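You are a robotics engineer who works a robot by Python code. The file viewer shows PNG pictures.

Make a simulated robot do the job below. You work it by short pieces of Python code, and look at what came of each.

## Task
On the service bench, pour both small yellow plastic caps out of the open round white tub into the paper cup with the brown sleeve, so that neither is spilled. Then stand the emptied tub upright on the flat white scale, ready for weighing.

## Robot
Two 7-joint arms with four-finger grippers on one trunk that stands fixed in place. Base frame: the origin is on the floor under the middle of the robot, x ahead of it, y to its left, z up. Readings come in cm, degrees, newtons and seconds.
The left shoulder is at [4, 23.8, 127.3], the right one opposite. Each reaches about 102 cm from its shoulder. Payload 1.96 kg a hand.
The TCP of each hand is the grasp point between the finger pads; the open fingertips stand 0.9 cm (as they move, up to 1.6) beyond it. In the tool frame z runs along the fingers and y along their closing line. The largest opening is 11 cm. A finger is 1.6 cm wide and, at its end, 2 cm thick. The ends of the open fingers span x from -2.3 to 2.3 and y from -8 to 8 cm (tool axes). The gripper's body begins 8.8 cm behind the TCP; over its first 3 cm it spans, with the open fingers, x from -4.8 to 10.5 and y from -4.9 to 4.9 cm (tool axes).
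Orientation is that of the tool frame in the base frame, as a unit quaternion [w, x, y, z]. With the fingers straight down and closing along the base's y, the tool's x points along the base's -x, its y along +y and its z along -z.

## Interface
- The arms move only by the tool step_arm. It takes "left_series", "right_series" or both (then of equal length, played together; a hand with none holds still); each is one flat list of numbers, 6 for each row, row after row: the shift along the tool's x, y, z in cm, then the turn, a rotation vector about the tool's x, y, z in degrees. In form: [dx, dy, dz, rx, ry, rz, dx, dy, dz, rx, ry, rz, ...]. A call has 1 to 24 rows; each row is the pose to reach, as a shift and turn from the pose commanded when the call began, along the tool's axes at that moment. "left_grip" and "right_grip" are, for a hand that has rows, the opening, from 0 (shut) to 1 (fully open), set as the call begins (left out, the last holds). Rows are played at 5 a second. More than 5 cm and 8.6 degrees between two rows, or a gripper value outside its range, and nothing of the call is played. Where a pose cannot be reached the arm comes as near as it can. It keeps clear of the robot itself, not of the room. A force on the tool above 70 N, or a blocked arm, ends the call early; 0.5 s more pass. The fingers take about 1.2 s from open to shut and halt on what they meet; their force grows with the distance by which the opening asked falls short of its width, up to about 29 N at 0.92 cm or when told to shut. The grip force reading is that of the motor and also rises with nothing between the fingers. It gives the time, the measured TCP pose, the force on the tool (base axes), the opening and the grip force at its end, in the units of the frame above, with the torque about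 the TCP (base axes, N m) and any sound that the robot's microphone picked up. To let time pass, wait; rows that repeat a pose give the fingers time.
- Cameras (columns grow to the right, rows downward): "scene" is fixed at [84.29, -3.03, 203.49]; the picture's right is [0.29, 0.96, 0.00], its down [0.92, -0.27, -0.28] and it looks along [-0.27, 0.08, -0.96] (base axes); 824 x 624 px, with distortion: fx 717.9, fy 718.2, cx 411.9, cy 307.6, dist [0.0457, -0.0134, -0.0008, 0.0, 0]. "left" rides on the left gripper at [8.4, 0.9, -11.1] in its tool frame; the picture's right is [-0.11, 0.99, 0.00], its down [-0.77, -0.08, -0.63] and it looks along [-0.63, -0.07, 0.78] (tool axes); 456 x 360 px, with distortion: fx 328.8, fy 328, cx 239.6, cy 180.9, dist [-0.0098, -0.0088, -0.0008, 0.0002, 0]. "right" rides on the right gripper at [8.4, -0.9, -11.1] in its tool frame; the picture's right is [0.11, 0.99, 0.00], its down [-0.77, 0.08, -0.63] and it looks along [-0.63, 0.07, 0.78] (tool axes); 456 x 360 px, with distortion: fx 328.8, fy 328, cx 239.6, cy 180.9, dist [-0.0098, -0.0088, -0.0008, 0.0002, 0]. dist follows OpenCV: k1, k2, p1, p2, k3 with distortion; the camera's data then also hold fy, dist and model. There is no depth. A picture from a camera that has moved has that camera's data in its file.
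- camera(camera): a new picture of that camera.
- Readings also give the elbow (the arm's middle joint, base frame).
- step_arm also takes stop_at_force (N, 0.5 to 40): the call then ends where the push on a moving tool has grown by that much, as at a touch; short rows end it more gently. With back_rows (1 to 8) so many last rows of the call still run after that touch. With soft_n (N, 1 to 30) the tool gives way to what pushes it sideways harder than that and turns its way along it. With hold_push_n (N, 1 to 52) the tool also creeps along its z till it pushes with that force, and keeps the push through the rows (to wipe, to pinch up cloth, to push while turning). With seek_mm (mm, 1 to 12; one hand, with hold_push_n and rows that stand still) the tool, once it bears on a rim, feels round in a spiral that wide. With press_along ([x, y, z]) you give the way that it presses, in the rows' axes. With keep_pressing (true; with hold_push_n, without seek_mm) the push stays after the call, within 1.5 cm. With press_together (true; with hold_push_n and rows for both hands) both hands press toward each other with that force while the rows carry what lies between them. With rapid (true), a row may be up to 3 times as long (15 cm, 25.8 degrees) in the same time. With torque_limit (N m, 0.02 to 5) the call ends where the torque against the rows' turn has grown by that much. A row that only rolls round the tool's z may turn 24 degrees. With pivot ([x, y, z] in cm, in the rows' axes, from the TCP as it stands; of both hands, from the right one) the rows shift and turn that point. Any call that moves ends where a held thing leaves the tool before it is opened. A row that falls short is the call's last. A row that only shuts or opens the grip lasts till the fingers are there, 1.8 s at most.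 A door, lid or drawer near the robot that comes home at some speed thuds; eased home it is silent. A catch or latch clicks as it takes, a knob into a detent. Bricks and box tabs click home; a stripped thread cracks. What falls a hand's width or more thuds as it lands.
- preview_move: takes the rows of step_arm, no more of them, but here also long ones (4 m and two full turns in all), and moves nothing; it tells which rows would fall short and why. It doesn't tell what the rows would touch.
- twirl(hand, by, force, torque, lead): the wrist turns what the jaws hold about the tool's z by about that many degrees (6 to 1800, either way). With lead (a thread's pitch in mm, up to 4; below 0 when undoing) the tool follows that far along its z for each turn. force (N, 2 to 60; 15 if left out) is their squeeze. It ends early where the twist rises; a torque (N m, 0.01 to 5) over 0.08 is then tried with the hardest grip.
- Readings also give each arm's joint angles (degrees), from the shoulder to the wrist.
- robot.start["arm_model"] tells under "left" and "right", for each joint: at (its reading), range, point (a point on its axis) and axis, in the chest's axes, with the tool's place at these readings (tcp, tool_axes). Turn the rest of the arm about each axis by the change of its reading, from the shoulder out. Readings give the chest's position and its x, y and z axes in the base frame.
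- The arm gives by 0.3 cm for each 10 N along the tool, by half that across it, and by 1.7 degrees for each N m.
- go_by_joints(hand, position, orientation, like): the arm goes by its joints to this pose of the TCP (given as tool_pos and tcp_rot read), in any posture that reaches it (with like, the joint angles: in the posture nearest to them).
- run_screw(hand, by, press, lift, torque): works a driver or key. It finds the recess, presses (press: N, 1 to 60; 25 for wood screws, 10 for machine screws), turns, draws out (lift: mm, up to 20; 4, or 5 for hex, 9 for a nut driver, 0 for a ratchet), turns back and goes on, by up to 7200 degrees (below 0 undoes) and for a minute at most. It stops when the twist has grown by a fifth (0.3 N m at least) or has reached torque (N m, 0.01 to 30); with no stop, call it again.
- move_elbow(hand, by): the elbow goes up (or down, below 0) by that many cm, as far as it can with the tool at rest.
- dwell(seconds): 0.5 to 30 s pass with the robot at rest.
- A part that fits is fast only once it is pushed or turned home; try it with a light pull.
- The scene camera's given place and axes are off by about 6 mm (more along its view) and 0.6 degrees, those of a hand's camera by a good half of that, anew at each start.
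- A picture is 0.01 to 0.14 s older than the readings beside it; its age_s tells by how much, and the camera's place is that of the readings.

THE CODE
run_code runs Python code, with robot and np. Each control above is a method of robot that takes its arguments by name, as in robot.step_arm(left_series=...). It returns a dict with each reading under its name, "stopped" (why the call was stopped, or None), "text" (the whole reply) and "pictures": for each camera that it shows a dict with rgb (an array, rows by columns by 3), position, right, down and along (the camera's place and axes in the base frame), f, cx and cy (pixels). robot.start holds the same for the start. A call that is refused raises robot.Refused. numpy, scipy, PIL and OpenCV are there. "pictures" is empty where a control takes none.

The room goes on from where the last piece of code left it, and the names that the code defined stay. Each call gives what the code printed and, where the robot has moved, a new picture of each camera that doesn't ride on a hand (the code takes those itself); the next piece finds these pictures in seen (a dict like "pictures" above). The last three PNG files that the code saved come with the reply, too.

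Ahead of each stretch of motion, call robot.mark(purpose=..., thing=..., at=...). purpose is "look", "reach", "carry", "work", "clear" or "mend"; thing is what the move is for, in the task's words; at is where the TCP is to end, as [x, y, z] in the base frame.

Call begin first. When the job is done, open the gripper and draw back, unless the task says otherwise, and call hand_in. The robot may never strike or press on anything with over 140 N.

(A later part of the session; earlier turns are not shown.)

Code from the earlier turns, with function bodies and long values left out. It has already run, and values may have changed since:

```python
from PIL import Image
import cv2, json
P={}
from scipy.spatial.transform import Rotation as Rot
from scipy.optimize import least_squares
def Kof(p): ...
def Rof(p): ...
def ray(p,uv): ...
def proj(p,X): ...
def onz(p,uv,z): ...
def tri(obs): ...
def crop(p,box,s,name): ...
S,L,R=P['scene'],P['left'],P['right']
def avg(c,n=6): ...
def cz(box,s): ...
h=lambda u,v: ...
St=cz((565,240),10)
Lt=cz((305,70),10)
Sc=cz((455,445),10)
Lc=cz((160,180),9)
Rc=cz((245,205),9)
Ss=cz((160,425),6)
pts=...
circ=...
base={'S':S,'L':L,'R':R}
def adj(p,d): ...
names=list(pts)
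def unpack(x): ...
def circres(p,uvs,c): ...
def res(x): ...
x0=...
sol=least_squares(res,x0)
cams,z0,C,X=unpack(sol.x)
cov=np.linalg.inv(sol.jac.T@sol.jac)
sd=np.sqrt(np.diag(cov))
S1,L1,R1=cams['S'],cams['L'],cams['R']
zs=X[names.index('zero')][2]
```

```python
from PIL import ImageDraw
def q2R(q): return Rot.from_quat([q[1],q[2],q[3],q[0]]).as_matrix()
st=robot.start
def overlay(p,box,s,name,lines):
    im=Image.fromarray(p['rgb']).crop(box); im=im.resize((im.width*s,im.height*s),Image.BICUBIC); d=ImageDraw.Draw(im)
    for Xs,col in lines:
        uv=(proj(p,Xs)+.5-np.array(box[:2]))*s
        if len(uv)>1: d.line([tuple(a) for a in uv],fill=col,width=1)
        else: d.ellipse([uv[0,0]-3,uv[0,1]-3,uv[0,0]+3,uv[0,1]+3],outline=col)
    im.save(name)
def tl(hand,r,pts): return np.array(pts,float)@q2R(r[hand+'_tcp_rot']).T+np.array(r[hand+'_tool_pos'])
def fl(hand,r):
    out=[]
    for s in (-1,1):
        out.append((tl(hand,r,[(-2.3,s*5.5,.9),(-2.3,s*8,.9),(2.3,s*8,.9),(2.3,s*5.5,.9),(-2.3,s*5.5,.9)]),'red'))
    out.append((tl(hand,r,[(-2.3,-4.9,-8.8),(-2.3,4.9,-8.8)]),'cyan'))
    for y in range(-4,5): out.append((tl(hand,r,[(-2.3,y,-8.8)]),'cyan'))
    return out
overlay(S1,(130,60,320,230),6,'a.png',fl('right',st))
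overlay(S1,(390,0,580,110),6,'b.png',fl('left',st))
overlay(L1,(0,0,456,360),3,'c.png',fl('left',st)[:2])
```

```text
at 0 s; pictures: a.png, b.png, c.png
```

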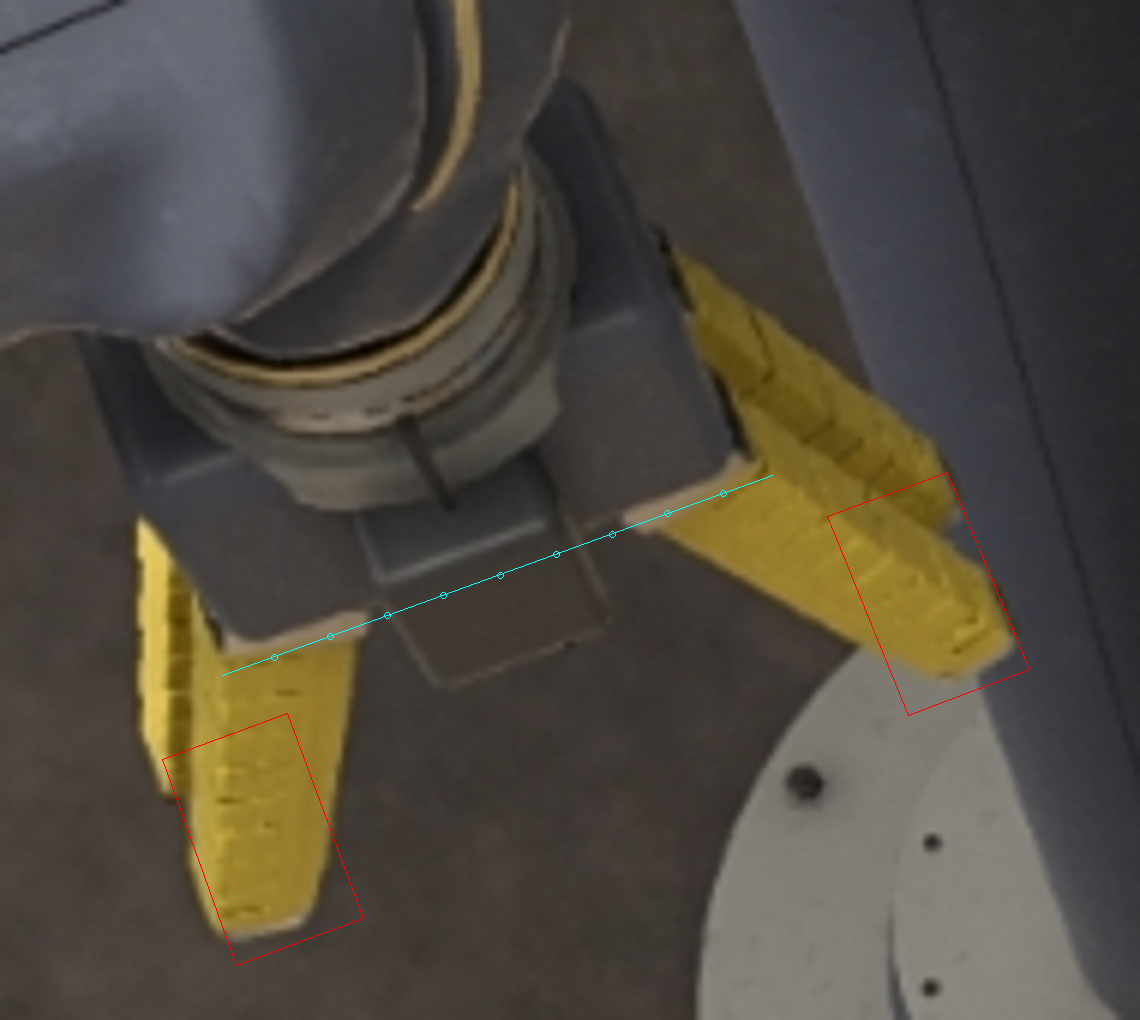

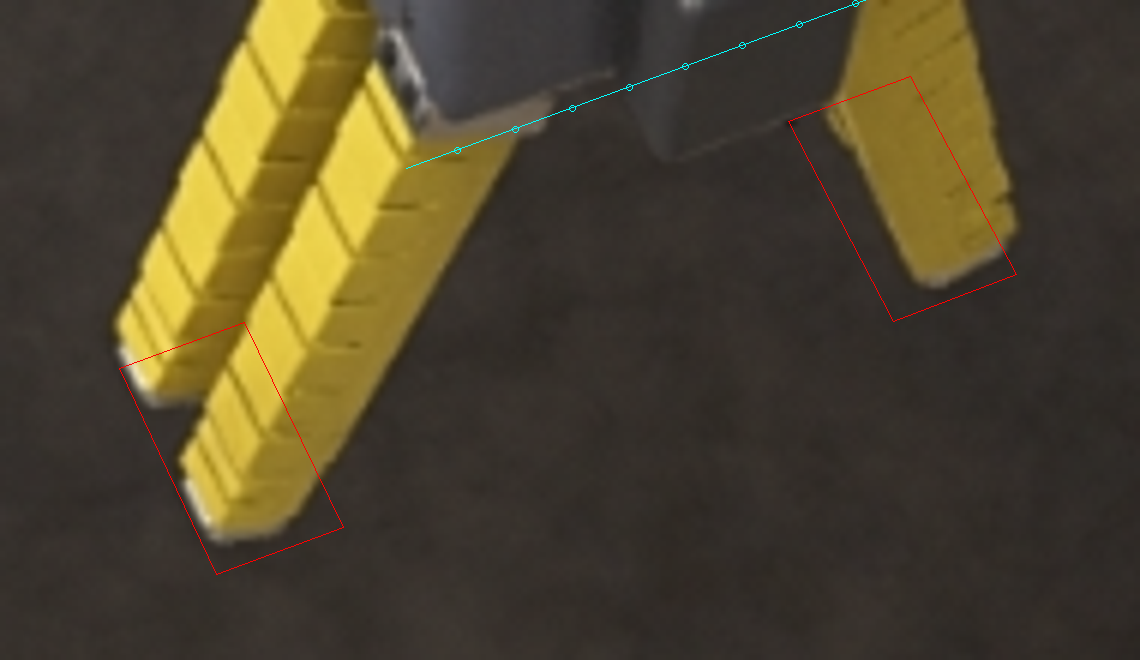

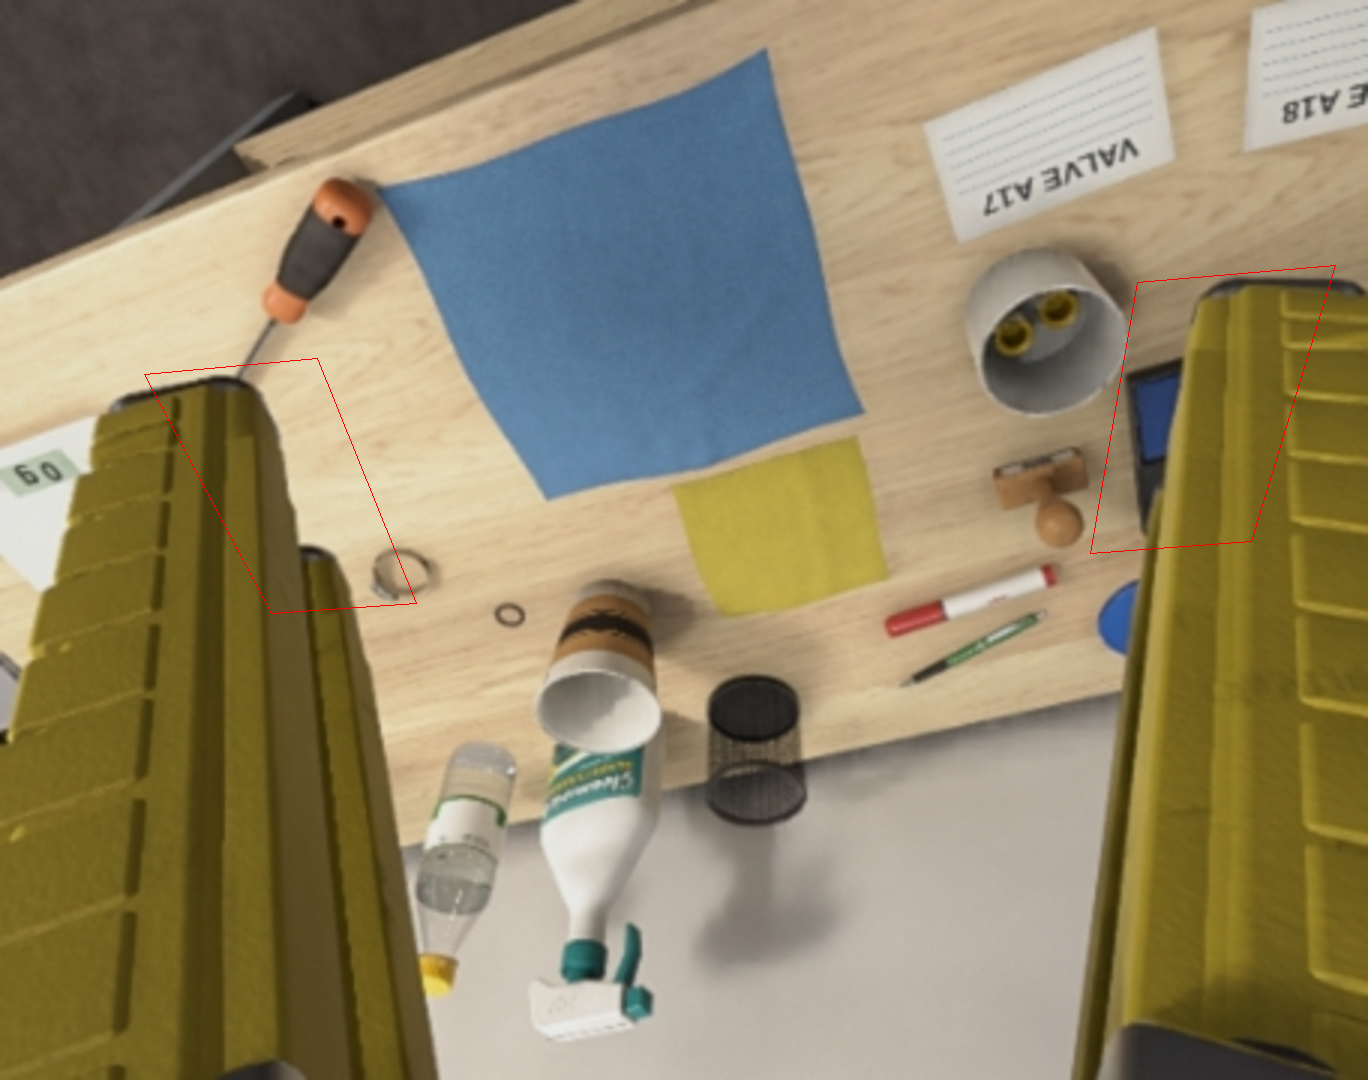

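```python
AM=robot.start['arm_model']; CH=np.array(st['chest position'])
def fk(hand,q):
    m=AM[hand]; Rm=np.eye(3); t=np.zeros(3); ps=[];ax=[]
    for i in range(7):
        p=np.array(m['point'][i]);a=np.array(m['axis'][i]);a=a/np.linalg.norm(a)
        ps.append(Rm@p+t+CH);ax.append(Rm@a)
        Ri=Rot.from_rotvec(a*np.radians(q[i]-m['at'][i])).as_matrix()
        t=t+Rm@(p-Ri@p);Rm=Rm@Ri
    return Rm@np.array(m['tcp'])+t+CH,Rm@np.array(m['tool_axes']).T,np.array(ps),np.array(ax)
def ik(hand,q,p,Rm,n=40):
    q=np.array(q,float); rg=np.array(AM[hand]['range'])
    for _ in range(n):
        pc,Rc_,ps,ax=fk(hand,q)
        e=np.r_[p-pc,30*Rot.from_matrix(Rm@Rc_.T).as_rotvec()]
        if np.linalg.norm(e)<.01: break
        J=np.r_[np.cross(ax,pc-ps).T,30*ax.T]
        w=np.ones(7)
        for k in range(3):
            dq=np.degrees(w*(J.T@np.linalg.solve((J*w)@J.T+.5*np.eye(6),e)))
            bad=((q+dq<rg[:,0]+2)|(q+dq>rg[:,1]-2))&(w>0)
            if not bad.any(): break
            w[bad]=0
        q=np.clip(q+dq*min(1,10/np.abs(dq).max()),rg[:,0]+2,rg[:,1]-2)
    return q,np.linalg.norm(e)
def side(az,al):
    az,al=np.radians([az,al]); z=np.array([np.cos(az)*np.cos(al),np.sin(az)*np.cos(al),-np.sin(al)])
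    x=np.array([np.cos(az)*np.sin(al),np.sin(az)*np.sin(al),np.cos(al)]); return np.c_[x,np.cross(z,x),z]
def rv(v): return Rot.from_rotvec(np.radians(v)).as_matrix()
def slerp(A,B,t): return A@Rot.from_rotvec(Rot.from_matrix(A.T@B).as_rotvec()*t).as_matrix()
def tilt(d,a):
    d=np.radians(d); return rv(np.array([-np.sin(d),np.cos(d),0])*a)
def sim(hand,q,wps,show=True):
    p0,R0,_,_=fk(hand,q)
    for p,Rm in wps:
        mx=0
        for t in np.linspace(0,1,11)[1:]:
            q2,e=ik(hand,q,p0+(p-p0)*t,slerp(R0,Rm,t)); mx=max(mx,e); q=q2
        p0,R0=p,Rm
        if show: ps=fk(hand,q)[2]; print(np.round(p),np.round(q),'err %.2f'%mx,'elb',np.round(ps[3]),'wr',np.round(ps[5]))
    return q
def rows(p0,R0,wps):
    out=[]
    for p,Rm in wps: out+=list(R0.T@(p-p0))+list(np.degrees(Rot.from_matrix(R0.T@Rm).as_rotvec()))
    return [float(v) for v in out]
TUB=np.array([60.2,38.1,91.2]); CUP=np.array([86.0,9.65,99.0]); SC=np.array([80,-26.5,93.])
def plan(hand,az1,az2,az3,dpour,sgn,al=22):
    p0=np.array(st[hand+'_tool_pos']);R0=q2R(st[hand+'_tcp_rot'])
    Rg=side(az1,al); pre=TUB-Rg[:,2]*9+[0,0,4]; w=[]
    Rn=Rg@rv([0,0,-sgn*180])
    for t in (.25,.5,.75,1): w.append((p0+(pre-p0)*t,slerp(R0,Rn,t)@rv([0,0,sgn*180*t])))
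    w+= [(TUB,Rg),(TUB+[0,0,12],Rg)]
    Rp=side(az2,al); d=np.array([np.cos(np.radians(az2+dpour)),np.sin(np.radians(az2+dpour)),0])
    lip=CUP-d*2+[0,0,2]; off=-d*4.2-[0,0,2.7]
    for a in (0,45,90,130,60,0):
        T=tilt(az2+dpour,a); w.append((lip+T@off+[0,0,6*max(0,1-a/90)],T@Rp))
    w+=[(SC+[0,0,10],side(az3,al)),(SC,side(az3,al))]
    return p0,R0,w
for args in [('left',0,-20,-40,-70,1),('left',0,-20,-40,-70,-1),('right',55,30,10,70,1),('right',55,30,10,70,-1)]:
    print(args); p0,R0,w=plan(*args); sim(args[0],st[args[0]+'_joint angles'],w)
    try: print(robot.preview_move(**{args[0]+'_series':rows(p0,R0,w)})['text'])
    except robot.Refused as e: print('ref',e)
```

```text
('left', 0, -20, -40, -70, 1)
[ 43.  24. 126.] [ 155.   43. -134.  133.  -90.   76. -170.] err 0.15 elb [ 20.  52. 157.] wr [ 37.  23. 147.]
code6:24: RuntimeWarning: divide by zero encountered in scalar divide
  q=np.clip(q+dq*min(1,10/np.abs(dq).max()),rg[:,0]+2,rg[:,1]-2)
[ 46.  29. 117.] [ 137.   36. -135.  142. -136.   76. -170.] err 9.85 elb [ 31.  48. 153.] wr [ 36.  20. 134.]
[ 49.  33. 108.] [ 126.    5. -135.  142. -148.   97. -170.] err 26.77 elb [ 41.  25. 152.] wr [ 32.   6. 124.]
[52. 38. 99.] [ 121.  -21. -135.  142. -148.  113. -170.] err 44.76 elb [ 40.   6. 146.] wr [ 23.  -1. 117.]
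[60. 38. 91.] [ 120.  -21. -135.  142. -148.  113. -170.] err 48.99 elb [ 40.   6. 146.] wr [ 23.  -1. 117.]
[ 60.  38. 103.] [ 131.  -21. -135.  142. -148.  106. -170.] err 48.67 elb [ 36.   6. 152.] wr [ 25.  -1. 120.]
[ 86.  16. 104.] [ 154.  -21. -135.  140. -148.   70. -170.] err 52.67 elb [ 24.   6. 163.] wr [ 27.  -2. 129.]
[ 86.  17. 105.] [ 163.  -21. -135.  141. -148.   46. -170.] err 63.16 elb [ 18.   6. 165.] wr [ 26.  -1. 132.]
[ 86.  14. 105.] [ 168.  -21. -135.  141. -148.   20. -170.] err 76.03 elb [ 15.   6. 166.] wr [ 25.  -1. 134.]
[ 86.  11. 106.] [ 141.  -21. -135.   61. -148. -115. -170.] err 82.27 elb [ 31.   6. 157.] wr [ 54. -20. 153.]
[ 86.  16. 105.] [ 123.   19. -135.   61. -148. -115. -170.] err 75.34 elb [ 41.  36. 149.] wr [ 73.  23. 145.]
[ 86.  16. 104.] [ 108.   27. -135.   61. -148.  -55. -170.] err 61.04 elb [ 43.  42. 138.] wr [ 75.  33. 127.]
[ 80. -26. 103.] [ 109.    4. -135.   53. -148.  -59. -170.] err 44.79 elb [ 47.  25. 139.] wr [ 76.   8. 130.]
[ 80. -26.  93.] [ 102.    4. -135.   53. -148.  -55. -170.] err 47.46 elb [ 48.  25. 134.] wr [ 76.   8. 122.]
left hand would fall short: row 2, 3, 4, 5, 6, 7, 8, 9, 10, 11, 12, 13, 14 (row 2: joint 3, 7 at its end (1 is at the shoulder); short by 8.4 cm and 39.0 degrees; another posture of the arm reaches the last pose)
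('left', 0, -20, -40, -70, -1)
[ 43.  24. 126.] [ 104.   50.  -67.  133. -128.  136.  -97.] err 0.00 elb [ 34.  56. 136.] wr [ 37.  24. 148.]
[ 46.  29. 117.] [  77.   58.  -53.  142. -156.  134.  -63.] err 2.11 elb [ 30.  60. 123.] wr [ 36.  29. 137.]
[ 49.  33. 108.] [  98.   76. -105.  142. -159.   77.   10.] err 4.66 elb [ 18.  66. 128.] wr [ 35.  36. 125.]
[52. 38. 99.] [  21.   82.  -29.  142. -159.   66.   43.] err 13.35 elb [ 10.  67. 121.] wr [ 32.  41. 121.]
[60. 38. 91.] [  21.   72.  -29.  122. -159.   56.   34.] err 14.15 elb [ 12.  65. 114.] wr [ 41.  46. 115.]
[ 60.  38. 103.] [  21.   64.  -22.  122. -159.   57.   27.] err 13.24 elb [ 14.  63. 109.] wr [ 42.  44. 115.]
[ 86.  16. 104.] [  61.   32.  -61.   81. -159.   42.   25.] err 7.61 elb [ 39.  45. 110.] wr [ 67.  25. 113.]
[ 86.  17. 105.] [ 100.   22. -123.   80. -159.   55.   34.] err 2.91 elb [ 46.  38. 132.] wr [ 67.  16. 118.]
[ 86.  14. 105.] [ 104.    2. -145.   75. -162.   77.   12.] err 1.37 elb [ 48.  24. 135.] wr [ 66.   6. 113.]
[ 86.  11. 106.] [  98.   -8. -145.   58. -162.   91.  -33.] err 5.78 elb [ 48.  16. 131.] wr [ 69.  -3. 111.]
[ 86.  16. 105.] [ 106.   13. -139.   82. -162.   61.   38.] err 4.46 elb [ 47.  32. 137.] wr [ 66.  12. 116.]
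[ 86.  16. 104.] [  57.   29.  -53.   82. -162.   46.   18.] err 2.23 elb [ 38.  43. 107.] wr [ 66.  24. 113.]
[ 80. -26. 103.] [  73.   -5.  -84.   58. -162.   34.   41.] err 2.80 elb [ 46.  16. 115.] wr [ 65. -13. 112.]
[ 80. -26.  93.] [  57.  -11.  -63.   45. -162.   25.   16.] err 1.32 elb [ 41.  12. 105.] wr [ 65. -12. 101.]
left hand would fall short: row 2, 3, 4, 5, 6, 7, 8, 9, 10, 11, 12, 13, 14 (row 2: joint 4 at its end (1 is at the shoulder); short by 1.8 cm and 8.0 degrees; another posture of the arm reaches the last pose)
('right', 55, 30, 10, 70, 1)
[ 46.  -1. 120.] [  96.   23.  -71.  124. -130.  119.  -91.] err 0.00 elb [ 46. -38. 133.] wr [ 40.  -5. 142.]
[ 49.   9. 113.] [  80.   13.  -72.  124. -159.  114.  -52.] err 0.00 elb [ 47. -31. 121.] wr [ 39.   1. 132.]
[ 52.  20. 106.] [ 106.    2. -118.  115. -162.   57.   46.] err 1.44 elb [ 47. -22. 138.] wr [ 41.   7. 121.]
[55. 31. 99.] [  50.   -0.  -70.   91. -162.   46.   10.] err 5.21 elb [ 38. -21. 100.] wr [ 49.  11. 107.]
[60. 38. 91.] [  47.  -11.  -70.   67. -162.   33.    9.] err 5.12 elb [ 36. -12.  99.] wr [ 51.  19. 100.]
[ 60.  38. 103.] [  74.   -7.  -92.   78. -162.   41.   45.] err 4.43 elb [ 46. -15. 115.] wr [ 52.  19. 112.]
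[ 87.   4. 104.] [  68.   14.  -72.   70. -162.   38.   31.] err 4.15 elb [ 45. -32. 112.] wr [ 69.  -7. 113.]
[ 87.   3. 105.] [  98.    3. -125.   69. -158.   51.   39.] err 0.31 elb [ 48. -24. 131.] wr [ 67.   0. 116.]
[ 87.   5. 105.] [ 100.  -15. -145.   58. -152.   69.    7.] err 0.00 elb [ 46. -11. 132.] wr [ 66.  10. 112.]
[ 86.   8. 106.] [  95.  -20. -145.   49. -161.   82.  -33.] err 4.51 elb [ 45.  -7. 128.] wr [ 65.  14. 110.]
[ 87.   3. 105.] [  95.    1. -121.   66. -162.   63.   19.] err 2.75 elb [ 48. -22. 130.] wr [ 67.   4. 116.]
[ 87.   4. 104.] [  69.   15.  -73.   70. -162.   38.   33.] err 0.32 elb [ 45. -32. 112.] wr [ 69.  -7. 113.]
[ 80. -26. 103.] [  48.   45.  -48.   94. -162.   48.   25.] err 5.45 elb [ 30. -53. 107.] wr [ 59. -36. 111.]
[ 80. -26.  93.] [  27.   24.  -18.   87. -162.   44.   -8.] err 5.74 elb [ 25. -41.  92.] wr [ 58. -34.  99.]
right hand would fall short: row 3, 4, 5, 6, 7, 8, 10, 13, 14 (row 3: joint 5 at its end (1 is at the shoulder); short by 0.7 cm and 2.0 degrees; another posture of the arm reaches the last pose)
('right', 55, 30, 10, 70, -1)
[ 46.  -1. 120.] [ 114.   25.  -93.  124. -110.   91. -168.] err 0.00 elb [ 42. -40. 144.] wr [ 40.  -5. 142.]
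[ 49.   9. 113.] [ 132.    4. -127.  124. -128.   39. -170.] err 0.00 elb [ 38. -24. 156.] wr [ 39.   1. 132.]
[ 52.  20. 106.] [ 134.  -19. -140.  111. -162.   28. -170.] err 5.69 elb [ 36.  -7. 154.] wr [ 42.  10. 125.]
[55. 31. 99.] [ 130.  -19. -141.   83. -162.  -20. -170.] err 32.74 elb [ 37.  -7. 152.] wr [ 54.  15. 132.]
[60. 38. 91.] [ 107.  -19. -141.   54. -162.  -41. -170.] err 36.14 elb [ 44.  -7. 137.] wr [ 65.  16. 122.]
[ 60.  38. 103.] [ 124.  -19. -141.   68. -162.  -31. -170.] err 35.68 elb [ 39.  -7. 148.] wr [ 60.  16. 133.]
[ 87.   4. 104.] [ 102.   -6. -144.   31. -162.  -52. -170.] err 30.05 elb [ 47. -17. 134.] wr [ 79.  -5. 129.]
[ 87.   3. 105.] [ 110.   -6. -144.   31. -162.  -84. -170.] err 40.19 elb [ 46. -17. 140.] wr [ 78.  -5. 139.]
[ 87.   5. 105.] [ 114.   -6. -144.   31. -162. -104. -170.] err 52.68 elb [ 45. -17. 142.] wr [ 77.  -5. 144.]
[ 86.   8. 106.] [ 110.   -6. -144.   21. -162. -152. -170.] err 62.18 elb [ 46. -17. 140.] wr [ 79.  -8. 144.]
[ 87.   3. 105.] [ 112.  -17. -140.   21. -162. -152. -170.] err 60.42 elb [ 44.  -9. 140.] wr [ 74.   6. 145.]
[ 87.   4. 104.] [  88.   14.  -75.   21. -162. -152. -170.] err 50.94 elb [ 48. -32. 127.] wr [ 82. -31. 128.]
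[ 80. -26. 103.] [  88.   31.  -79.   21. -162. -152. -170.] err 49.68 elb [ 44. -44. 127.] wr [ 77. -54. 127.]
[ 80. -26.  93.] [  75.   36.  -64.   21. -162. -152. -170.] err 49.55 elb [ 41. -48. 119.] wr [ 72. -61. 115.]
right hand would fall short: row 3, 4, 5, 6, 7, 10, 13, 14 (row 3: joint 5, 7 at its end (1 is at the shoulder); short by 4.2 cm and 19.0 degrees; another posture of the arm reaches the last pose)
at 0 s; pictures: scene
```

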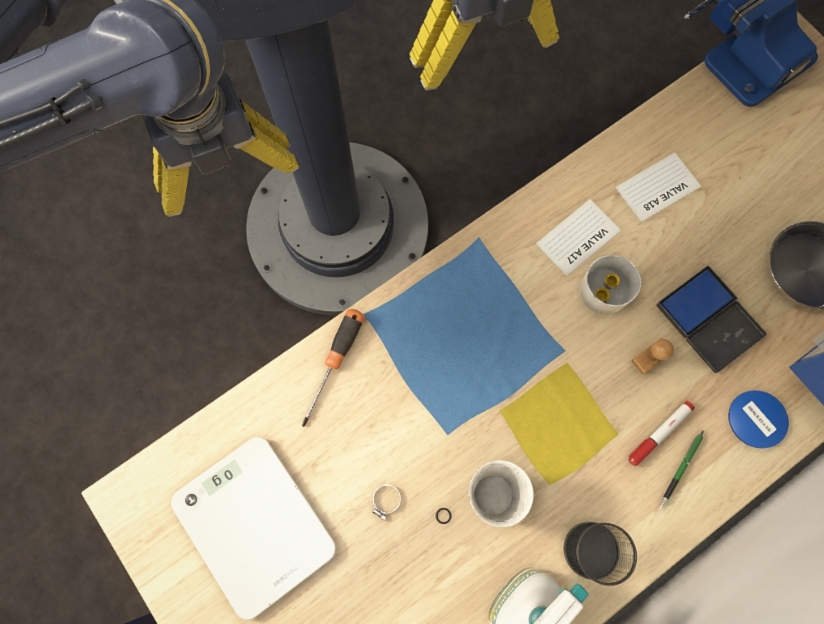

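```python
def swivel(hand,q):
    _,_,ps,_=fk(hand,q); s=ps[1];w=ps[5];e=ps[3]
    u=(w-s)/np.linalg.norm(w-s); dn=np.array([0,0,-1.])+u[2]*u; dn/=np.linalg.norm(dn)
    out=np.cross(u,dn)*(1 if hand=='left' else -1)
    return np.degrees(np.arctan2((e-s)@out,(e-s)@dn))
def iksw(hand,q0,p,Rm,sw):
    def f(q):
        pc,Rc_,_,_=fk(hand,q)
        return np.r_[p-pc,30*Rot.from_matrix(Rm@Rc_.T).as_rotvec(),(swivel(hand,q)-sw)*.3]
    s=least_squares(f,q0,method='lm',max_nfev=400); q=s.x.copy(); q=(q+180)%360-180
    return q,np.linalg.norm(s.fun)
print(swivel('left',st['left_joint angles']),swivel('right',st['right_joint angles']))
for args in [('left',0,-20,-40,-70,-1),('right',55,30,10,70,1)]:
    hand=args[0];p0,R0,w=plan(*args)
    for sw in (60,90):
        print(args,sw)
        for p,Rm in w[3:10]+w[12:]:
            out=[]
            for q0 in ([70,30,-70,90,-20,-50,0],[70,30,-70,90,-140,50,0],[70,30,-70,90,60,-50,-60],[70,30,-70,90,120,50,60]):
                q,e=iksw(hand,q0,p,Rm,sw)
                if e<.05 and not any(np.abs(q-o).max()<2 for o in out): out.append(q)
            out.sort(key=lambda q:q[5])
            print(np.round(p),*[np.round(q).astype(int) for q in out],np.round(fk(hand,out[0])[2][3]) if out else '')
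```

```text
81.58934928485057 86.61917462239737
('left', 0, -20, -40, -70, -1) 60
[52. 38. 99.] [  -8   48   -5  137   25  -66 -118] [ -8  48  -5 137 169  66  26] [ 3. 56. 97.]
[60. 38. 91.] [   4   46  -19  118   14  -53 -117] [  4  46 -19 118 166  53  35] [ 9. 55. 96.]
[ 60.  38. 103.] [  13   52  -17  129   32  -71 -114] [ 13  52 -17 129 173  71  27] [ 13.  58. 101.]
[ 86.  16. 104.] [  58   30  -55   83   40  -46 -134] [  58   30  -55   83 -164   46   22] [ 39.  43. 108.]
[ 86.  17. 105.] [  62   24  -59   83   35  -78 -152] [ 62  24 -59  83 171  78 -16] [ 42.  39. 109.]
[ 86.  14. 105.] [  62   14  -64   76   19  -96 -172] [ 62  14 -64  76 141  96 -51] [ 43.  31. 108.]
[ 86.  11. 106.] [ 60   6 -68  66  -4 -99 164] [ 60   6 -68  66 116  99 -77] [ 43.  26. 106.]
[ 80. -26. 103.] [  66   -7  -71   59   33  -39 -132] [  66   -7  -71   59 -167   39   29] [ 44.  15. 110.]
[ 80. -26.  93.] [  60  -10  -74   48   22  -25 -131] [  60  -10  -74   47 -171   25   36] [ 42.  13. 107.]
('left', 0, -20, -40, -70, -1) 90
[52. 38. 99.] [-171  109  142  137    9  -67  -82] [  9  71 -38 137 152  67  62] [  9.  65. 111.]
[60. 38. 91.] [ 28  64 -60 118   0 -58 -78] [ 28  64 -60 118 149  58  72] [ 16.  62. 109.]
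[ 60.  38. 103.] [-136  109  116  129   19  -66  -81] [ 45  71 -64 129  19 -66 -81] [ 45  71 -64 129 163  66  63] [ 17.  65. 116.]
[ 86.  16. 104.] [  77   35  -90   83   28  -35 -102] [  77   35  -90   83 -170   35   60] [ 41.  46. 119.]
[ 86.  17. 105.] [  81   28  -91   83   42  -69 -131] [  81   28  -91   83 -176   69   11] [ 44.  42. 121.]
[ 86.  14. 105.] [  79   17  -94   76   38  -97 -151] [ 79  17 -94  76 159  97 -30] [ 46.  33. 119.]
[ 86.  11. 106.] [  74    8  -96   66   23 -108 -175] [ 74   8 -96  66 134 108 -64] [ 47.  27. 115.]
[ 80. -26. 103.] [  79   -5  -97   59   29  -31 -103] [  79   -5  -97   59 -167   31   61] [ 47.  16. 118.]
[ 80. -26.  93.] [  71   -9 -101   48   12  -22  -93] [  71   -9 -101   47 -179   22   76] [ 45.  14. 113.]
('right', 55, 30, 10, 70, 1) 60
[55. 31. 99.] [  55   -1  -81   96   24  -55 -115] [ 55  -1 -81  96 175  55  35] [ 41. -20. 103.]
[60. 38. 91.] [  54  -11  -84   70   15  -36 -119] [ 54 -11 -84  70 177  36  42] [ 39. -12. 102.]
[ 60.  38. 103.] [  61  -10  -78   80   30  -51 -122] [  61  -10  -78   80 -176   51   32] [ 42. -13. 107.]
[ 87.   4. 104.] [  64   13  -63   70   39  -41 -136] [  64   13  -63   70 -162   41   22] [ 44. -31. 109.]
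[ 87.   3. 105.] [  67    6  -65   69   33  -71 -154] [ 67   6 -65  69 173  71 -13] [ 45. -26. 111.]
[ 87.   5. 105.] [  67   -5  -69   58   15  -87 -174] [ 67  -5 -69  58 144  87 -45] [ 45. -17. 111.]
[ 86.   8. 106.] [ 64 -14 -73  43  -9 -87 165] [ 64 -14 -73  43 120  87 -66] [ 42. -10. 110.]
[ 80. -26. 103.] [  47   39  -47   97   33  -55 -122] [  48   39  -47   97 -176   55   28] [ 32. -50. 105.]
[ 80. -26.  93.] [  41   36  -48   89   21  -43 -122] [ 41  36 -48  89 179  43  35] [ 30. -48. 101.]
('right', 55, 30, 10, 70, 1) 90
[55. 31. 99.] [  75   -2 -104   96   17  -52  -82] [  75   -2 -104   96  169   52   70] [ 46. -20. 115.]
[60. 38. 91.] [  69  -12 -107   70    6  -36  -82] [  69  -12 -107   70  168   36   79] [ 43. -11. 111.]
[ 60.  38. 103.] [  78  -10 -100   80   25  -44  -92] [  78  -10 -100   80 -178   44   66] [ 46. -13. 118.]
[ 87.   4. 104.] [  79   16  -93   70   31  -31 -106] [  79   16  -93   70 -165   31   58] [ 47. -33. 119.]
[ 87.   3. 105.] [  82    9  -93   69   42  -64 -135] [  82    9  -93   69 -172   64   10] [ 48. -28. 121.]
[ 87.   5. 105.] [  79   -3  -96   58   35  -87 -157] [ 79  -3 -96  58 164  87 -28] [ 47. -18. 119.]
[ 86.   8. 106.] [ 74 -13 -99  43  18 -93 179] [ 74 -13 -99  43 142  93 -57] [ 45. -11. 115.]
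[ 80. -26. 103.] [ 72  47 -87  97  23 -47 -90] [ 72  47 -87  97 178  47  65] [ 35. -54. 118.]
[ 80. -26.  93.] [ 63  44 -86  89   7 -41 -83] [ 63  44 -86  89 166  41  75] [ 35. -52. 112.]
at 0 s; pictures: none, as the robot has not moved
```

```python
print('collar',tri([(S1,h(1080,1235)),(L1,h(389,640)),(R1,h(561,714))]))
for z in (88,95,100): print(z,[onz(S1,h(*a),z) for a in [(980,1215),(1010,1165),(1060,1137),(1100,1148),(1125,1178)]])
print('stamp base',[onz(S1,h(*a),89) for a in [(1263,722),(1289,748),(1322,722),(1298,694)]])
print('pad',[onz(S1,h(*a),89) for a in [(1314,609),(1417,533),(1533,666),(1432,745)]])
def plan2(hand,az1,az2,az3,dpour,sgn,al=22,azend=None):
    p0=np.array(st[hand+'_tool_pos']);R0=q2R(st[hand+'_tcp_rot'])
    Rg=side(az1,al); pre=TUB-Rg[:,2]*9+[0,0,4]; w=[]
    for t in (.25,.5,.75,1): w.append((p0+(pre-p0)*t,slerp(R0,Rg,t)))
    print('turn',np.degrees(Rot.from_matrix(R0.T@Rg).as_rotvec()))
    w+= [(TUB,Rg),(TUB+[0,0,12],Rg)]
    Rp=side(az2,al); d=np.array([np.cos(np.radians(az2+dpour)),np.sin(np.radians(az2+dpour)),0])
    lip=CUP-d*2+[0,0,2]; off=-d*4.2-[0,0,2.7]
    for a in (0,45,90,130,60,0):
        T=tilt(az2+dpour,a); w.append((lip+T@off+[0,0,6*max(0,1-a/90)],T@Rp))
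    w+=[(SC+[0,0,10],side(az3,al)),(SC,side(az3,al))]
    return p0,R0,w
for args in [('right',80,50,50,70,1),('right',80,60,50,-70,1),('right',85,70,50,-50,1),('left',-60,-45,-55,-70,-1)]:
    print(args); p0,R0,w=plan2(*args); sim(args[0],st[args[0]+'_joint angles'],w)
    try: print(robot.preview_move(**{args[0]+'_series':rows(p0,R0,w)})['text'])
    except robot.Refused as e: print('ref',e)
```

```text
collar (array([100.84,   8.15, 109.58]), [array([1. , 0.8]), array([-1.1, -0.7]), array([0.9, 0.4])])
88 [array([101.04,   3.99,  88.  ]), array([98.44,  7.25, 88.  ]), array([97.68, 11.48, 88.  ]), array([99.28, 14.09, 88.  ]), array([101.77,  15.14,  88.  ])]
95 [array([100.04,   3.57,  95.  ]), array([97.59,  6.63, 95.  ]), array([96.88, 10.61, 95.  ]), array([98.38, 13.05, 95.  ]), array([100.72,  14.04,  95.  ])]
100 [array([ 99.32,   3.27, 100.  ]), array([ 96.99,   6.19, 100.  ]), array([ 96.31,   9.99, 100.  ]), array([ 97.73,  12.32, 100.  ]), array([ 99.97,  13.26, 100.  ])]
stamp base [array([72.74, 37.57, 89.  ]), array([75.32, 38.76, 89.  ]), array([74.12, 42.07, 89.  ]), array([71.42, 41.12, 89.  ])]
pad [array([65.15, 45.07, 89.  ]), array([61.54, 55.67, 89.  ]), array([74.77, 59.98, 89.  ]), array([78.39, 49.67, 89.  ])]
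('right', 80, 50, 50, 70, 1)
turn [-61.53  46.8   91.57]
[ 47.  -2. 120.] [  91.   25.  -68.  110. -110.  117. -113.] err 0.00 elb [ 45. -40. 129.] wr [ 51.  -8. 142.]
[ 51.   9. 113.] [  73.   17.  -60.  102. -116.  101.  -88.] err 0.00 elb [ 46. -34. 116.] wr [ 55.  -4. 131.]
[ 55.  19. 106.] [  56.    7.  -53.   94. -126.   84.  -66.] err 0.00 elb [ 42. -26. 104.] wr [ 57.   1. 119.]
[59. 30. 99.] [  40.   -8.  -45.   82. -139.   63.  -49.] err 0.00 elb [ 34. -16.  96.] wr [ 55.   9. 107.]
[60. 38. 91.] [  41.  -19.  -45.   58. -132.   51.  -63.] err 0.00 elb [33. -8. 98.] wr [ 57.  17. 100.]
[ 60.  38. 103.] [  47.  -18.  -45.   70. -141.   61.  -47.] err 0.00 elb [ 36.  -8. 101.] wr [ 57.  17. 112.]
[ 89.   4. 104.] [  59.    0.  -27.   51. -133.   55.  -55.] err 0.00 elb [ 43. -23. 107.] wr [ 76. -12. 113.]
[ 89.   4. 105.] [  64.    6.  -52.   62. -162.   53.  -45.] err 0.00 elb [ 45. -26. 110.] wr [ 72.  -5. 116.]
[ 88.   6. 105.] [ 102.   -8. -144.   63. -162.   48.   16.] err 1.37 elb [ 47. -16. 133.] wr [ 68.   4. 113.]
[ 87.   8. 106.] [  97.  -18. -144.   51. -162.   65.  -27.] err 7.15 elb [ 46.  -9. 129.] wr [ 66.  12. 112.]
[ 89.   4. 105.] [ 101.    1. -137.   64. -159.   28.   39.] err 5.84 elb [ 48. -22. 133.] wr [ 70.  -3. 116.]
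[ 89.   4. 104.] [  93.    8. -130.   51. -126.  -17.   68.] err 0.00 elb [ 48. -27. 127.] wr [ 76. -12. 113.]
[ 80. -26. 103.] [  98.   42. -134.   74. -131.  -30.   63.] err 0.00 elb [ 39. -52. 130.] wr [ 66. -43. 112.]
[ 80. -26.  93.] [  85.   39. -129.   65. -128.  -34.   58.] err 0.00 elb [ 40. -50. 122.] wr [ 66. -43. 102.]
every row is in reach
('right', 80, 60, 50, -70, 1)
turn [-61.53  46.8   91.57]
[ 47.  -2. 120.] [  91.   25.  -68.  110. -110.  117. -113.] err 0.00 elb [ 45. -40. 129.] wr [ 51.  -8. 142.]
[ 51.   9. 113.] [  73.   17.  -60.  102. -116.  101.  -88.] err 0.00 elb [ 46. -34. 116.] wr [ 55.  -4. 131.]
[ 55.  19. 106.] [  56.    7.  -53.   94. -126.   84.  -66.] err 0.00 elb [ 42. -26. 104.] wr [ 57.   1. 119.]
[59. 30. 99.] [  40.   -8.  -45.   82. -139.   63.  -49.] err 0.00 elb [ 34. -16.  96.] wr [ 55.   9. 107.]
[60. 38. 91.] [  41.  -19.  -45.   58. -132.   51.  -63.] err 0.00 elb [33. -8. 98.] wr [ 57.  17. 100.]
[ 60.  38. 103.] [  47.  -18.  -45.   70. -141.   61.  -47.] err 0.00 elb [ 36.  -8. 101.] wr [ 57.  17. 112.]
[ 80.  11. 104.] [  52.    2.  -32.   69. -135.   62.  -50.] err 0.00 elb [ 41. -23. 102.] wr [ 69.  -8. 113.]
[ 79.  11. 105.] [  64.   -2.  -30.   46. -126.   86.  -36.] err 0.00 elb [ 45. -21. 110.] wr [ 77.  -9. 116.]
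[ 81.  10. 105.] [  73.   -7.  -21.   17. -124.  103.  -26.] err 4.75 elb [ 47. -18. 117.] wr [ 81. -11. 113.]
[ 85.  10. 106.] [  70.   -5.  -18.   17. -112.  106.    7.] err 10.29 elb [ 46. -19. 115.] wr [ 80. -13. 110.]
[ 80.  11. 105.] [  72.   -4.  -35.   26. -114.   91.  -38.] err 9.56 elb [ 47. -19. 116.] wr [ 80.  -9. 116.]
[ 80.  11. 104.] [  54.    4.  -38.   69. -130.   57.  -46.] err 0.01 elb [ 41. -25. 103.] wr [ 69.  -8. 113.]
[ 80. -26. 103.] [  46.   33.  -24.   74. -110.   65.  -64.] err 0.00 elb [ 33. -47. 103.] wr [ 66. -43. 112.]
[ 80. -26.  93.] [  41.   29.  -23.   65. -105.   61.  -77.] err 0.01 elb [ 32. -44. 100.] wr [ 66. -43. 102.]
right hand would fall short: row 9, 10, 11, 12 (row 9: the arm is stretched; short by 2.1 cm and 302.0 degrees; another posture of the arm reaches the last pose)
('right', 85, 70, 50, -50, 1)
turn [-58.71  48.85  87.38]
[ 47.  -2. 120.] [  91.   25.  -68.  109. -109.  117. -115.] err 0.00 elb [ 46. -40. 129.] wr [ 51.  -8. 142.]
[ 51.   9. 113.] [  74.   16.  -61.  100. -114.  103.  -92.] err 0.00 elb [ 46. -34. 117.] wr [ 57.  -4. 131.]
[ 55.  19. 106.] [  57.    6.  -53.   91. -122.   85.  -72.] err 0.00 elb [ 42. -26. 105.] wr [ 58.   1. 119.]
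[59. 30. 99.] [  43.   -7.  -45.   77. -131.   65.  -57.] err 0.00 elb [ 36. -16.  97.] wr [ 58.   9. 107.]
[60. 38. 91.] [  43.  -19.  -44.   53. -125.   55.  -72.] err 0.00 elb [34. -7. 99.] wr [ 58.  17. 100.]
[ 60.  38. 103.] [  50.  -17.  -46.   66. -133.   62.  -55.] err 0.00 elb [ 37.  -9. 102.] wr [ 58.  17. 112.]
[ 80.   8. 104.] [  56.    5.  -33.   61. -120.   69.  -69.] err 0.00 elb [ 42. -26. 105.] wr [ 73. -12. 113.]
[ 80.   7. 105.] [  81.   -6.  -46.   14. -120.  101.  -66.] err 0.42 elb [ 48. -17. 123.] wr [ 81.  -9. 121.]
[ 82.   8. 105.] [  81.   -6.  -43.   14. -140.  133.  -55.] err 12.34 elb [ 48. -17. 123.] wr [ 81. -10. 122.]
[ 85.   9. 106.] [  81.   -6.  -40.   14. -158.  159.  -55.] err 24.24 elb [ 48. -17. 123.] wr [ 81. -10. 122.]
[ 80.   7. 105.] [  82.   -6.  -53.   14. -119.  109.  -58.] err 21.76 elb [ 48. -16. 123.] wr [ 81.  -9. 122.]
[ 80.   8. 104.] [  57.    6.  -36.   61. -116.   66.  -67.] err 2.71 elb [ 43. -27. 105.] wr [ 73. -12. 113.]
[ 80. -26. 103.] [  45.   32.  -23.   74. -111.   66.  -65.] err 0.00 elb [ 33. -47. 103.] wr [ 66. -43. 112.]
[ 80. -26.  93.] [  40.   28.  -22.   65. -107.   62.  -77.] err 0.01 elb [ 32. -44.  99.] wr [ 66. -43. 102.]
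right hand would fall short: row 9, 10, 11, 12 (row 9: the arm is stretched; short by 2.3 cm and 58.0 degrees; another posture of the arm reaches the last pose)
('left', -60, -45, -55, -70, -1)
turn [ 66.67  42.89 -98.84]
[ 44.  26. 126.] [  94.   56.  -61.  117. -105.  127. -125.] err 0.00 elb [ 31.  59. 131.] wr [ 46.  33. 147.]
[ 48.  32. 117.] [  69.   69.  -52.  111.  -92.  102. -111.] err 0.00 elb [ 22.  64. 123.] wr [ 49.  46. 135.]
[ 52.  39. 108.] [  47.   77.  -48.  102.  -71.   75. -105.] err 0.00 elb [ 15.  66. 120.] wr [ 48.  57. 121.]
[56. 45. 99.] [  29.   76.  -46.   89.  -43.   56. -106.] err 0.00 elb [ 12.  66. 117.] wr [ 45.  64. 107.]
[60. 38. 91.] [  32.   64.  -50.   86.  -50.   49. -102.] err 0.00 elb [ 17.  62. 110.] wr [ 50.  56. 100.]
[ 60.  38. 103.] [ 42.  72. -51.  96. -53.  49. -87.] err 0.00 elb [ 17.  65. 116.] wr [ 50.  56. 112.]
[ 89.  15. 104.] [ 69.  30. -69.  60. -81.  32. -49.] err 0.00 elb [ 42.  43. 114.] wr [ 74.  30. 113.]
[ 89.  16. 105.] [  81.   31.  -91.   73. -142.   33.  -14.] err 0.00 elb [ 43.  44. 121.] wr [ 71.  23. 116.]
[ 88.  14. 105.] [  85.   26.  -96.   72. -160.   47.  -39.] err 7.15 elb [ 45.  40. 123.] wr [ 71.  18. 118.]
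[ 87.  11. 106.] [  86.   23.  -96.   66. -160.   40.  -66.] err 17.27 elb [ 46.  38. 124.] wr [ 73.  17. 119.]
[ 89.  15. 105.] [  89.   29. -107.   76. -161.   37.    2.] err 15.26 elb [ 44.  42. 126.] wr [ 69.  20. 116.]
[ 89.  15. 104.] [ 75.  31. -83.  60. -64.  25. -54.] err 0.01 elb [ 42.  44. 117.] wr [ 74.  30. 113.]
[ 80. -26. 103.] [  89.   -8. -122.   53.  -58.   -4.   -9.] err 0.01 elb [ 48.  15. 125.] wr [ 68.  -9. 112.]
[ 80. -26.  93.] [ 68.  -8. -91.  39. -74.  10. -38.] err 0.01 elb [ 44.  14. 111.] wr [ 68.  -9. 102.]
every row is in reach
at 0 s; pictures: scene
```

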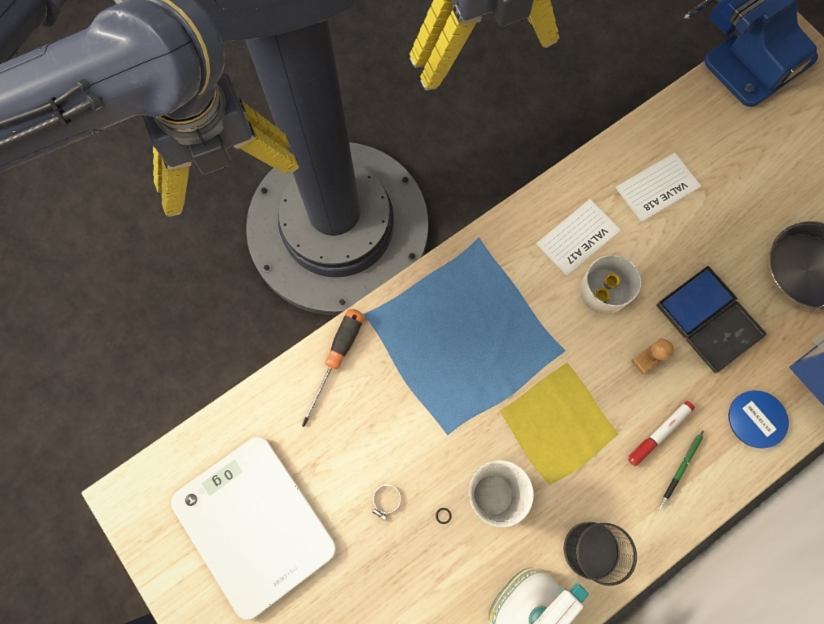

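```python
AL=20; ZB=87.9
def hd(az): return np.array([np.cos(np.radians(az)),np.sin(np.radians(az)),0])
def pourR(a,az,lipfw=35):
    # tub rotation (tub frame: x forward, y left, z up) with hand azimuth kept at az
    T=tilt(-90+lipfw,a); z=(T@side(0,AL))[:,2]
    return rv([0,0,az-np.degrees(np.arctan2(z[1],z[0]))])@T
def fullplan(az1,az2,az3,lipfw=35):
    p0=np.array(st['right_tool_pos']);R0=q2R(st['right_tcp_rot'])
    Rg=side(az1,AL); G=np.array([60.22,38.08,ZB+4])-hd(az1)*.6; pre=G-hd(az1)*9+[0,0,5.5]; w=[]
    for t in (.25,.5,.75,1): w.append((p0+(pre-p0)*t,slerp(R0,Rg,t)))
    w+=[(G,Rg),(G+[2,-2,10],Rg)]
    off=np.array([-.6,0,-2.0])-hd(-90+lipfw)*4.25
    for a in (0,45,90,110,135,60,0):
        T=pourR(a,az2,lipfw); u=pourR(max(a,1),az2,lipfw)[:,2]; d=np.r_[u[:2]/np.linalg.norm(u[:2]),0]
        lip=CUP-d*1.5+[0,0,3+6*max(0,1-a/90)]
        w.append((lip+T@off,T@side(0,AL)))
    w+=[(SC+[0,0,10],side(az3,AL)),(SC+[0,0,.6],side(az3,AL)),(SC-hd(az3)*10+[0,0,10],side(az3,AL))]
    return p0,R0,w
for args in [(75,50,35),(70,45,35)]:
    p0,R0,w=fullplan(*args); sim('right',st['right_joint angles'],w)
    r=robot.preview_move(right_series=rows(p0,R0,w)); print(r['text'],r.keys())
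```

```text
[ 47.  -2. 120.] [  90.   26.  -67.  111. -110.  116. -111.] err 0.00 elb [ 45. -40. 128.] wr [ 50.  -9. 141.]
[ 50.   8. 112.] [  70.   18.  -58.  105. -117.   99.  -85.] err 0.00 elb [ 45. -35. 115.] wr [ 54.  -6. 130.]
[ 54.  19. 105.] [  52.    8.  -52.   99. -130.   81.  -62.] err 0.00 elb [ 40. -28. 102.] wr [ 54.  -0. 118.]
[58. 29. 97.] [  35.   -7.  -44.   87. -146.   60.  -44.] err 0.00 elb [ 31. -16.  93.] wr [ 52.   8. 105.]
[60. 38. 92.] [  37.  -18.  -44.   64. -138.   48.  -55.] err 0.00 elb [31. -8. 96.] wr [ 55.  17. 100.]
[ 62.  36. 102.] [  44.  -16.  -43.   72. -144.   58.  -45.] err 0.01 elb [ 35. -10.  99.] wr [ 57.  15. 110.]
[ 80.  10. 106.] [  48.    1.  -29.   77. -151.   60.  -35.] err 0.00 elb [ 39. -23. 100.] wr [ 66.  -7. 114.]
[ 80.  12. 107.] [  59.   -3.  -34.   68. -162.   81.   14.] err 0.00 elb [ 43. -20. 107.] wr [ 69.  -1. 121.]
[ 84.  13. 107.] [  58.   -8.  -23.   60. -162.   73.   60.] err 0.00 elb [ 43. -16. 107.] wr [ 72.  -2. 119.]
[ 85.  11. 107.] [  53.  -11.  -13.   62. -159.   68.   70.] err 0.00 elb [ 41. -15. 104.] wr [ 72.  -5. 116.]
[ 86.   9. 107.] [  48.  -15.    1.   62. -146.   60.   72.] err 0.00 elb [ 38. -13. 101.] wr [ 71.  -8. 110.]
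[ 82.  13. 107.] [  62.   -3.  -38.   64. -157.   78.   35.] err 0.00 elb [ 44. -19. 109.] wr [ 70.  -0. 122.]
[ 80.  10. 106.] [  56.   10.  -49.   77. -140.   46.  -16.] err 0.00 elb [ 42. -29. 104.] wr [ 66.  -7. 114.]
[ 80. -26. 103.] [  45.   40.  -38.   86. -120.   41.  -27.] err 0.00 elb [ 31. -51. 104.] wr [ 62. -39. 111.]
[ 80. -26.  94.] [  40.   37.  -38.   78. -110.   33.  -39.] err 0.01 elb [ 29. -49. 101.] wr [ 62. -39. 101.]
[ 72. -32. 103.] [  35.   52.  -32.   99. -116.   38.  -24.] err 0.00 elb [ 23. -57. 105.] wr [ 54. -45. 111.]
right hand would fall short: row 8, 9, 10, 13 (row 8: joint 7 at its end (1 is at the shoulder); short by 1.9 cm and 203.0 degrees; another posture of the arm reaches the last pose) dict_keys(['stopped', 'text', 'right hand would fall short', 'pictures'])
[ 46.  -2. 120.] [  89.   26.  -66.  112. -110.  115. -109.] err 0.00 elb [ 45. -41. 128.] wr [ 50.  -9. 141.]
[ 50.   8. 112.] [  69.   18.  -58.  108. -119.   98.  -81.] err 0.00 elb [ 45. -35. 114.] wr [ 53.  -6. 130.]
[ 53.  19. 105.] [  50.    8.  -52.  103. -135.   80.  -56.] err 0.00 elb [ 39. -28. 101.] wr [ 52.  -0. 117.]
[57. 29. 97.] [  32.   -8.  -44.   91. -155.   60.  -37.] err 0.00 elb [ 29. -15.  92.] wr [ 50.   9. 105.]
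[60. 38. 92.] [  35.  -18.  -44.   67. -147.   46.  -46.] err 0.00 elb [30. -8. 95.] wr [ 53.  17. 100.]
[ 62.  36. 102.] [  42.  -17.  -43.   75. -153.   57.  -38.] err 0.01 elb [34. -9. 98.] wr [ 55.  15. 110.]
[ 80.  10. 106.] [  47.   -2.  -29.   79. -160.   60.  -29.] err 0.00 elb [ 38. -21.  99.] wr [ 65.  -5. 114.]
[ 81.  13. 107.] [  61.   -1.  -41.   69. -162.   77.   26.] err 0.00 elb [ 44. -21. 108.] wr [ 68.   0. 121.]
[ 84.  13. 107.] [  59.   -6.  -31.   62. -162.   69.   72.] err 0.00 elb [ 43. -18. 107.] wr [ 71.  -1. 119.]
[ 85.  11. 107.] [  53.   -8.  -20.   64. -161.   62.   83.] err 0.00 elb [ 41. -16. 104.] wr [ 70.  -4. 116.]
[ 86.   9. 107.] [  46.  -12.   -7.   65. -147.   51.   85.] err 0.00 elb [ 37. -14. 100.] wr [ 70.  -7. 110.]
[ 82.  13. 107.] [  65.   -1.  -47.   64. -156.   73.   48.] err 0.00 elb [ 45. -21. 111.] wr [ 69.   1. 122.]
[ 80.  10. 106.] [  61.   13.  -61.   79. -150.   40.    7.] err 0.00 elb [ 43. -31. 108.] wr [ 65.  -5. 114.]
[ 80. -26. 103.] [  57.   47.  -61.   86. -111.   25.  -14.] err 0.00 elb [ 32. -55. 111.] wr [ 62. -39. 111.]
[ 80. -26.  94.] [ 50.  44. -61.  78. -96.  17. -30.] err 0.00 elb [ 31. -52. 107.] wr [ 62. -39. 101.]
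[ 72. -32. 103.] [  50.   60.  -58.   99. -110.   22.  -10.] err 0.00 elb [ 24. -61. 113.] wr [ 54. -45. 111.]
right hand would fall short: row 8, 9, 10, 13, 14, 15, 16 (row 8: joint 7 at its end (1 is at the shoulder); short by 1.8 cm and 195.0 degrees; another posture of the arm reaches the last pose) dict_keys(['stopped', 'text', 'right hand would fall short', 'pictures'])
at 0 s; pictures: scene
```

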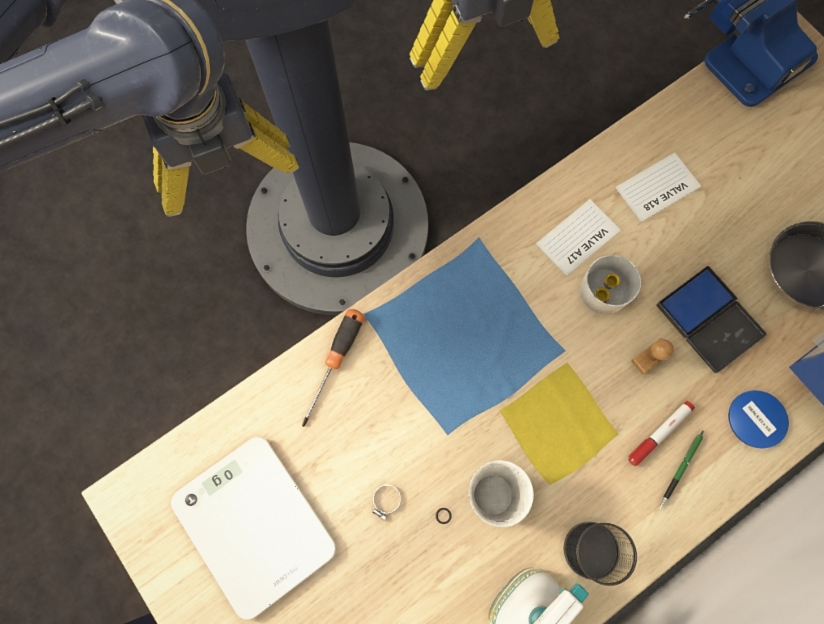

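```python
def rows(p0,R0,wps):
    out=[];prev=np.zeros(3)
    for p,Rm in wps:
        v=np.degrees(Rot.from_matrix(R0.T@Rm).as_rotvec()); n=np.linalg.norm(v)
        if n>1e-6:
            v2=v*(n-360)/n
            if np.linalg.norm(v2-prev)<np.linalg.norm(v-prev): v=v2
        prev=v; out+=list(R0.T@(p-p0))+list(v)
    return [float(v) for v in out]
for args in [(75,50,35),(70,45,35),(80,55,45),(75,55,45,25)]:
    p0,R0,w=fullplan(*args)
    r=robot.preview_move(right_series=rows(p0,R0,w)); print(args,r['text'])
```

```text
(75, 50, 35) every row is in reach
(70, 45, 35) every row is in reach
(80, 55, 45) every row is in reach
(75, 55, 45, 25) every row is in reach
at 0 s; pictures: scene
```

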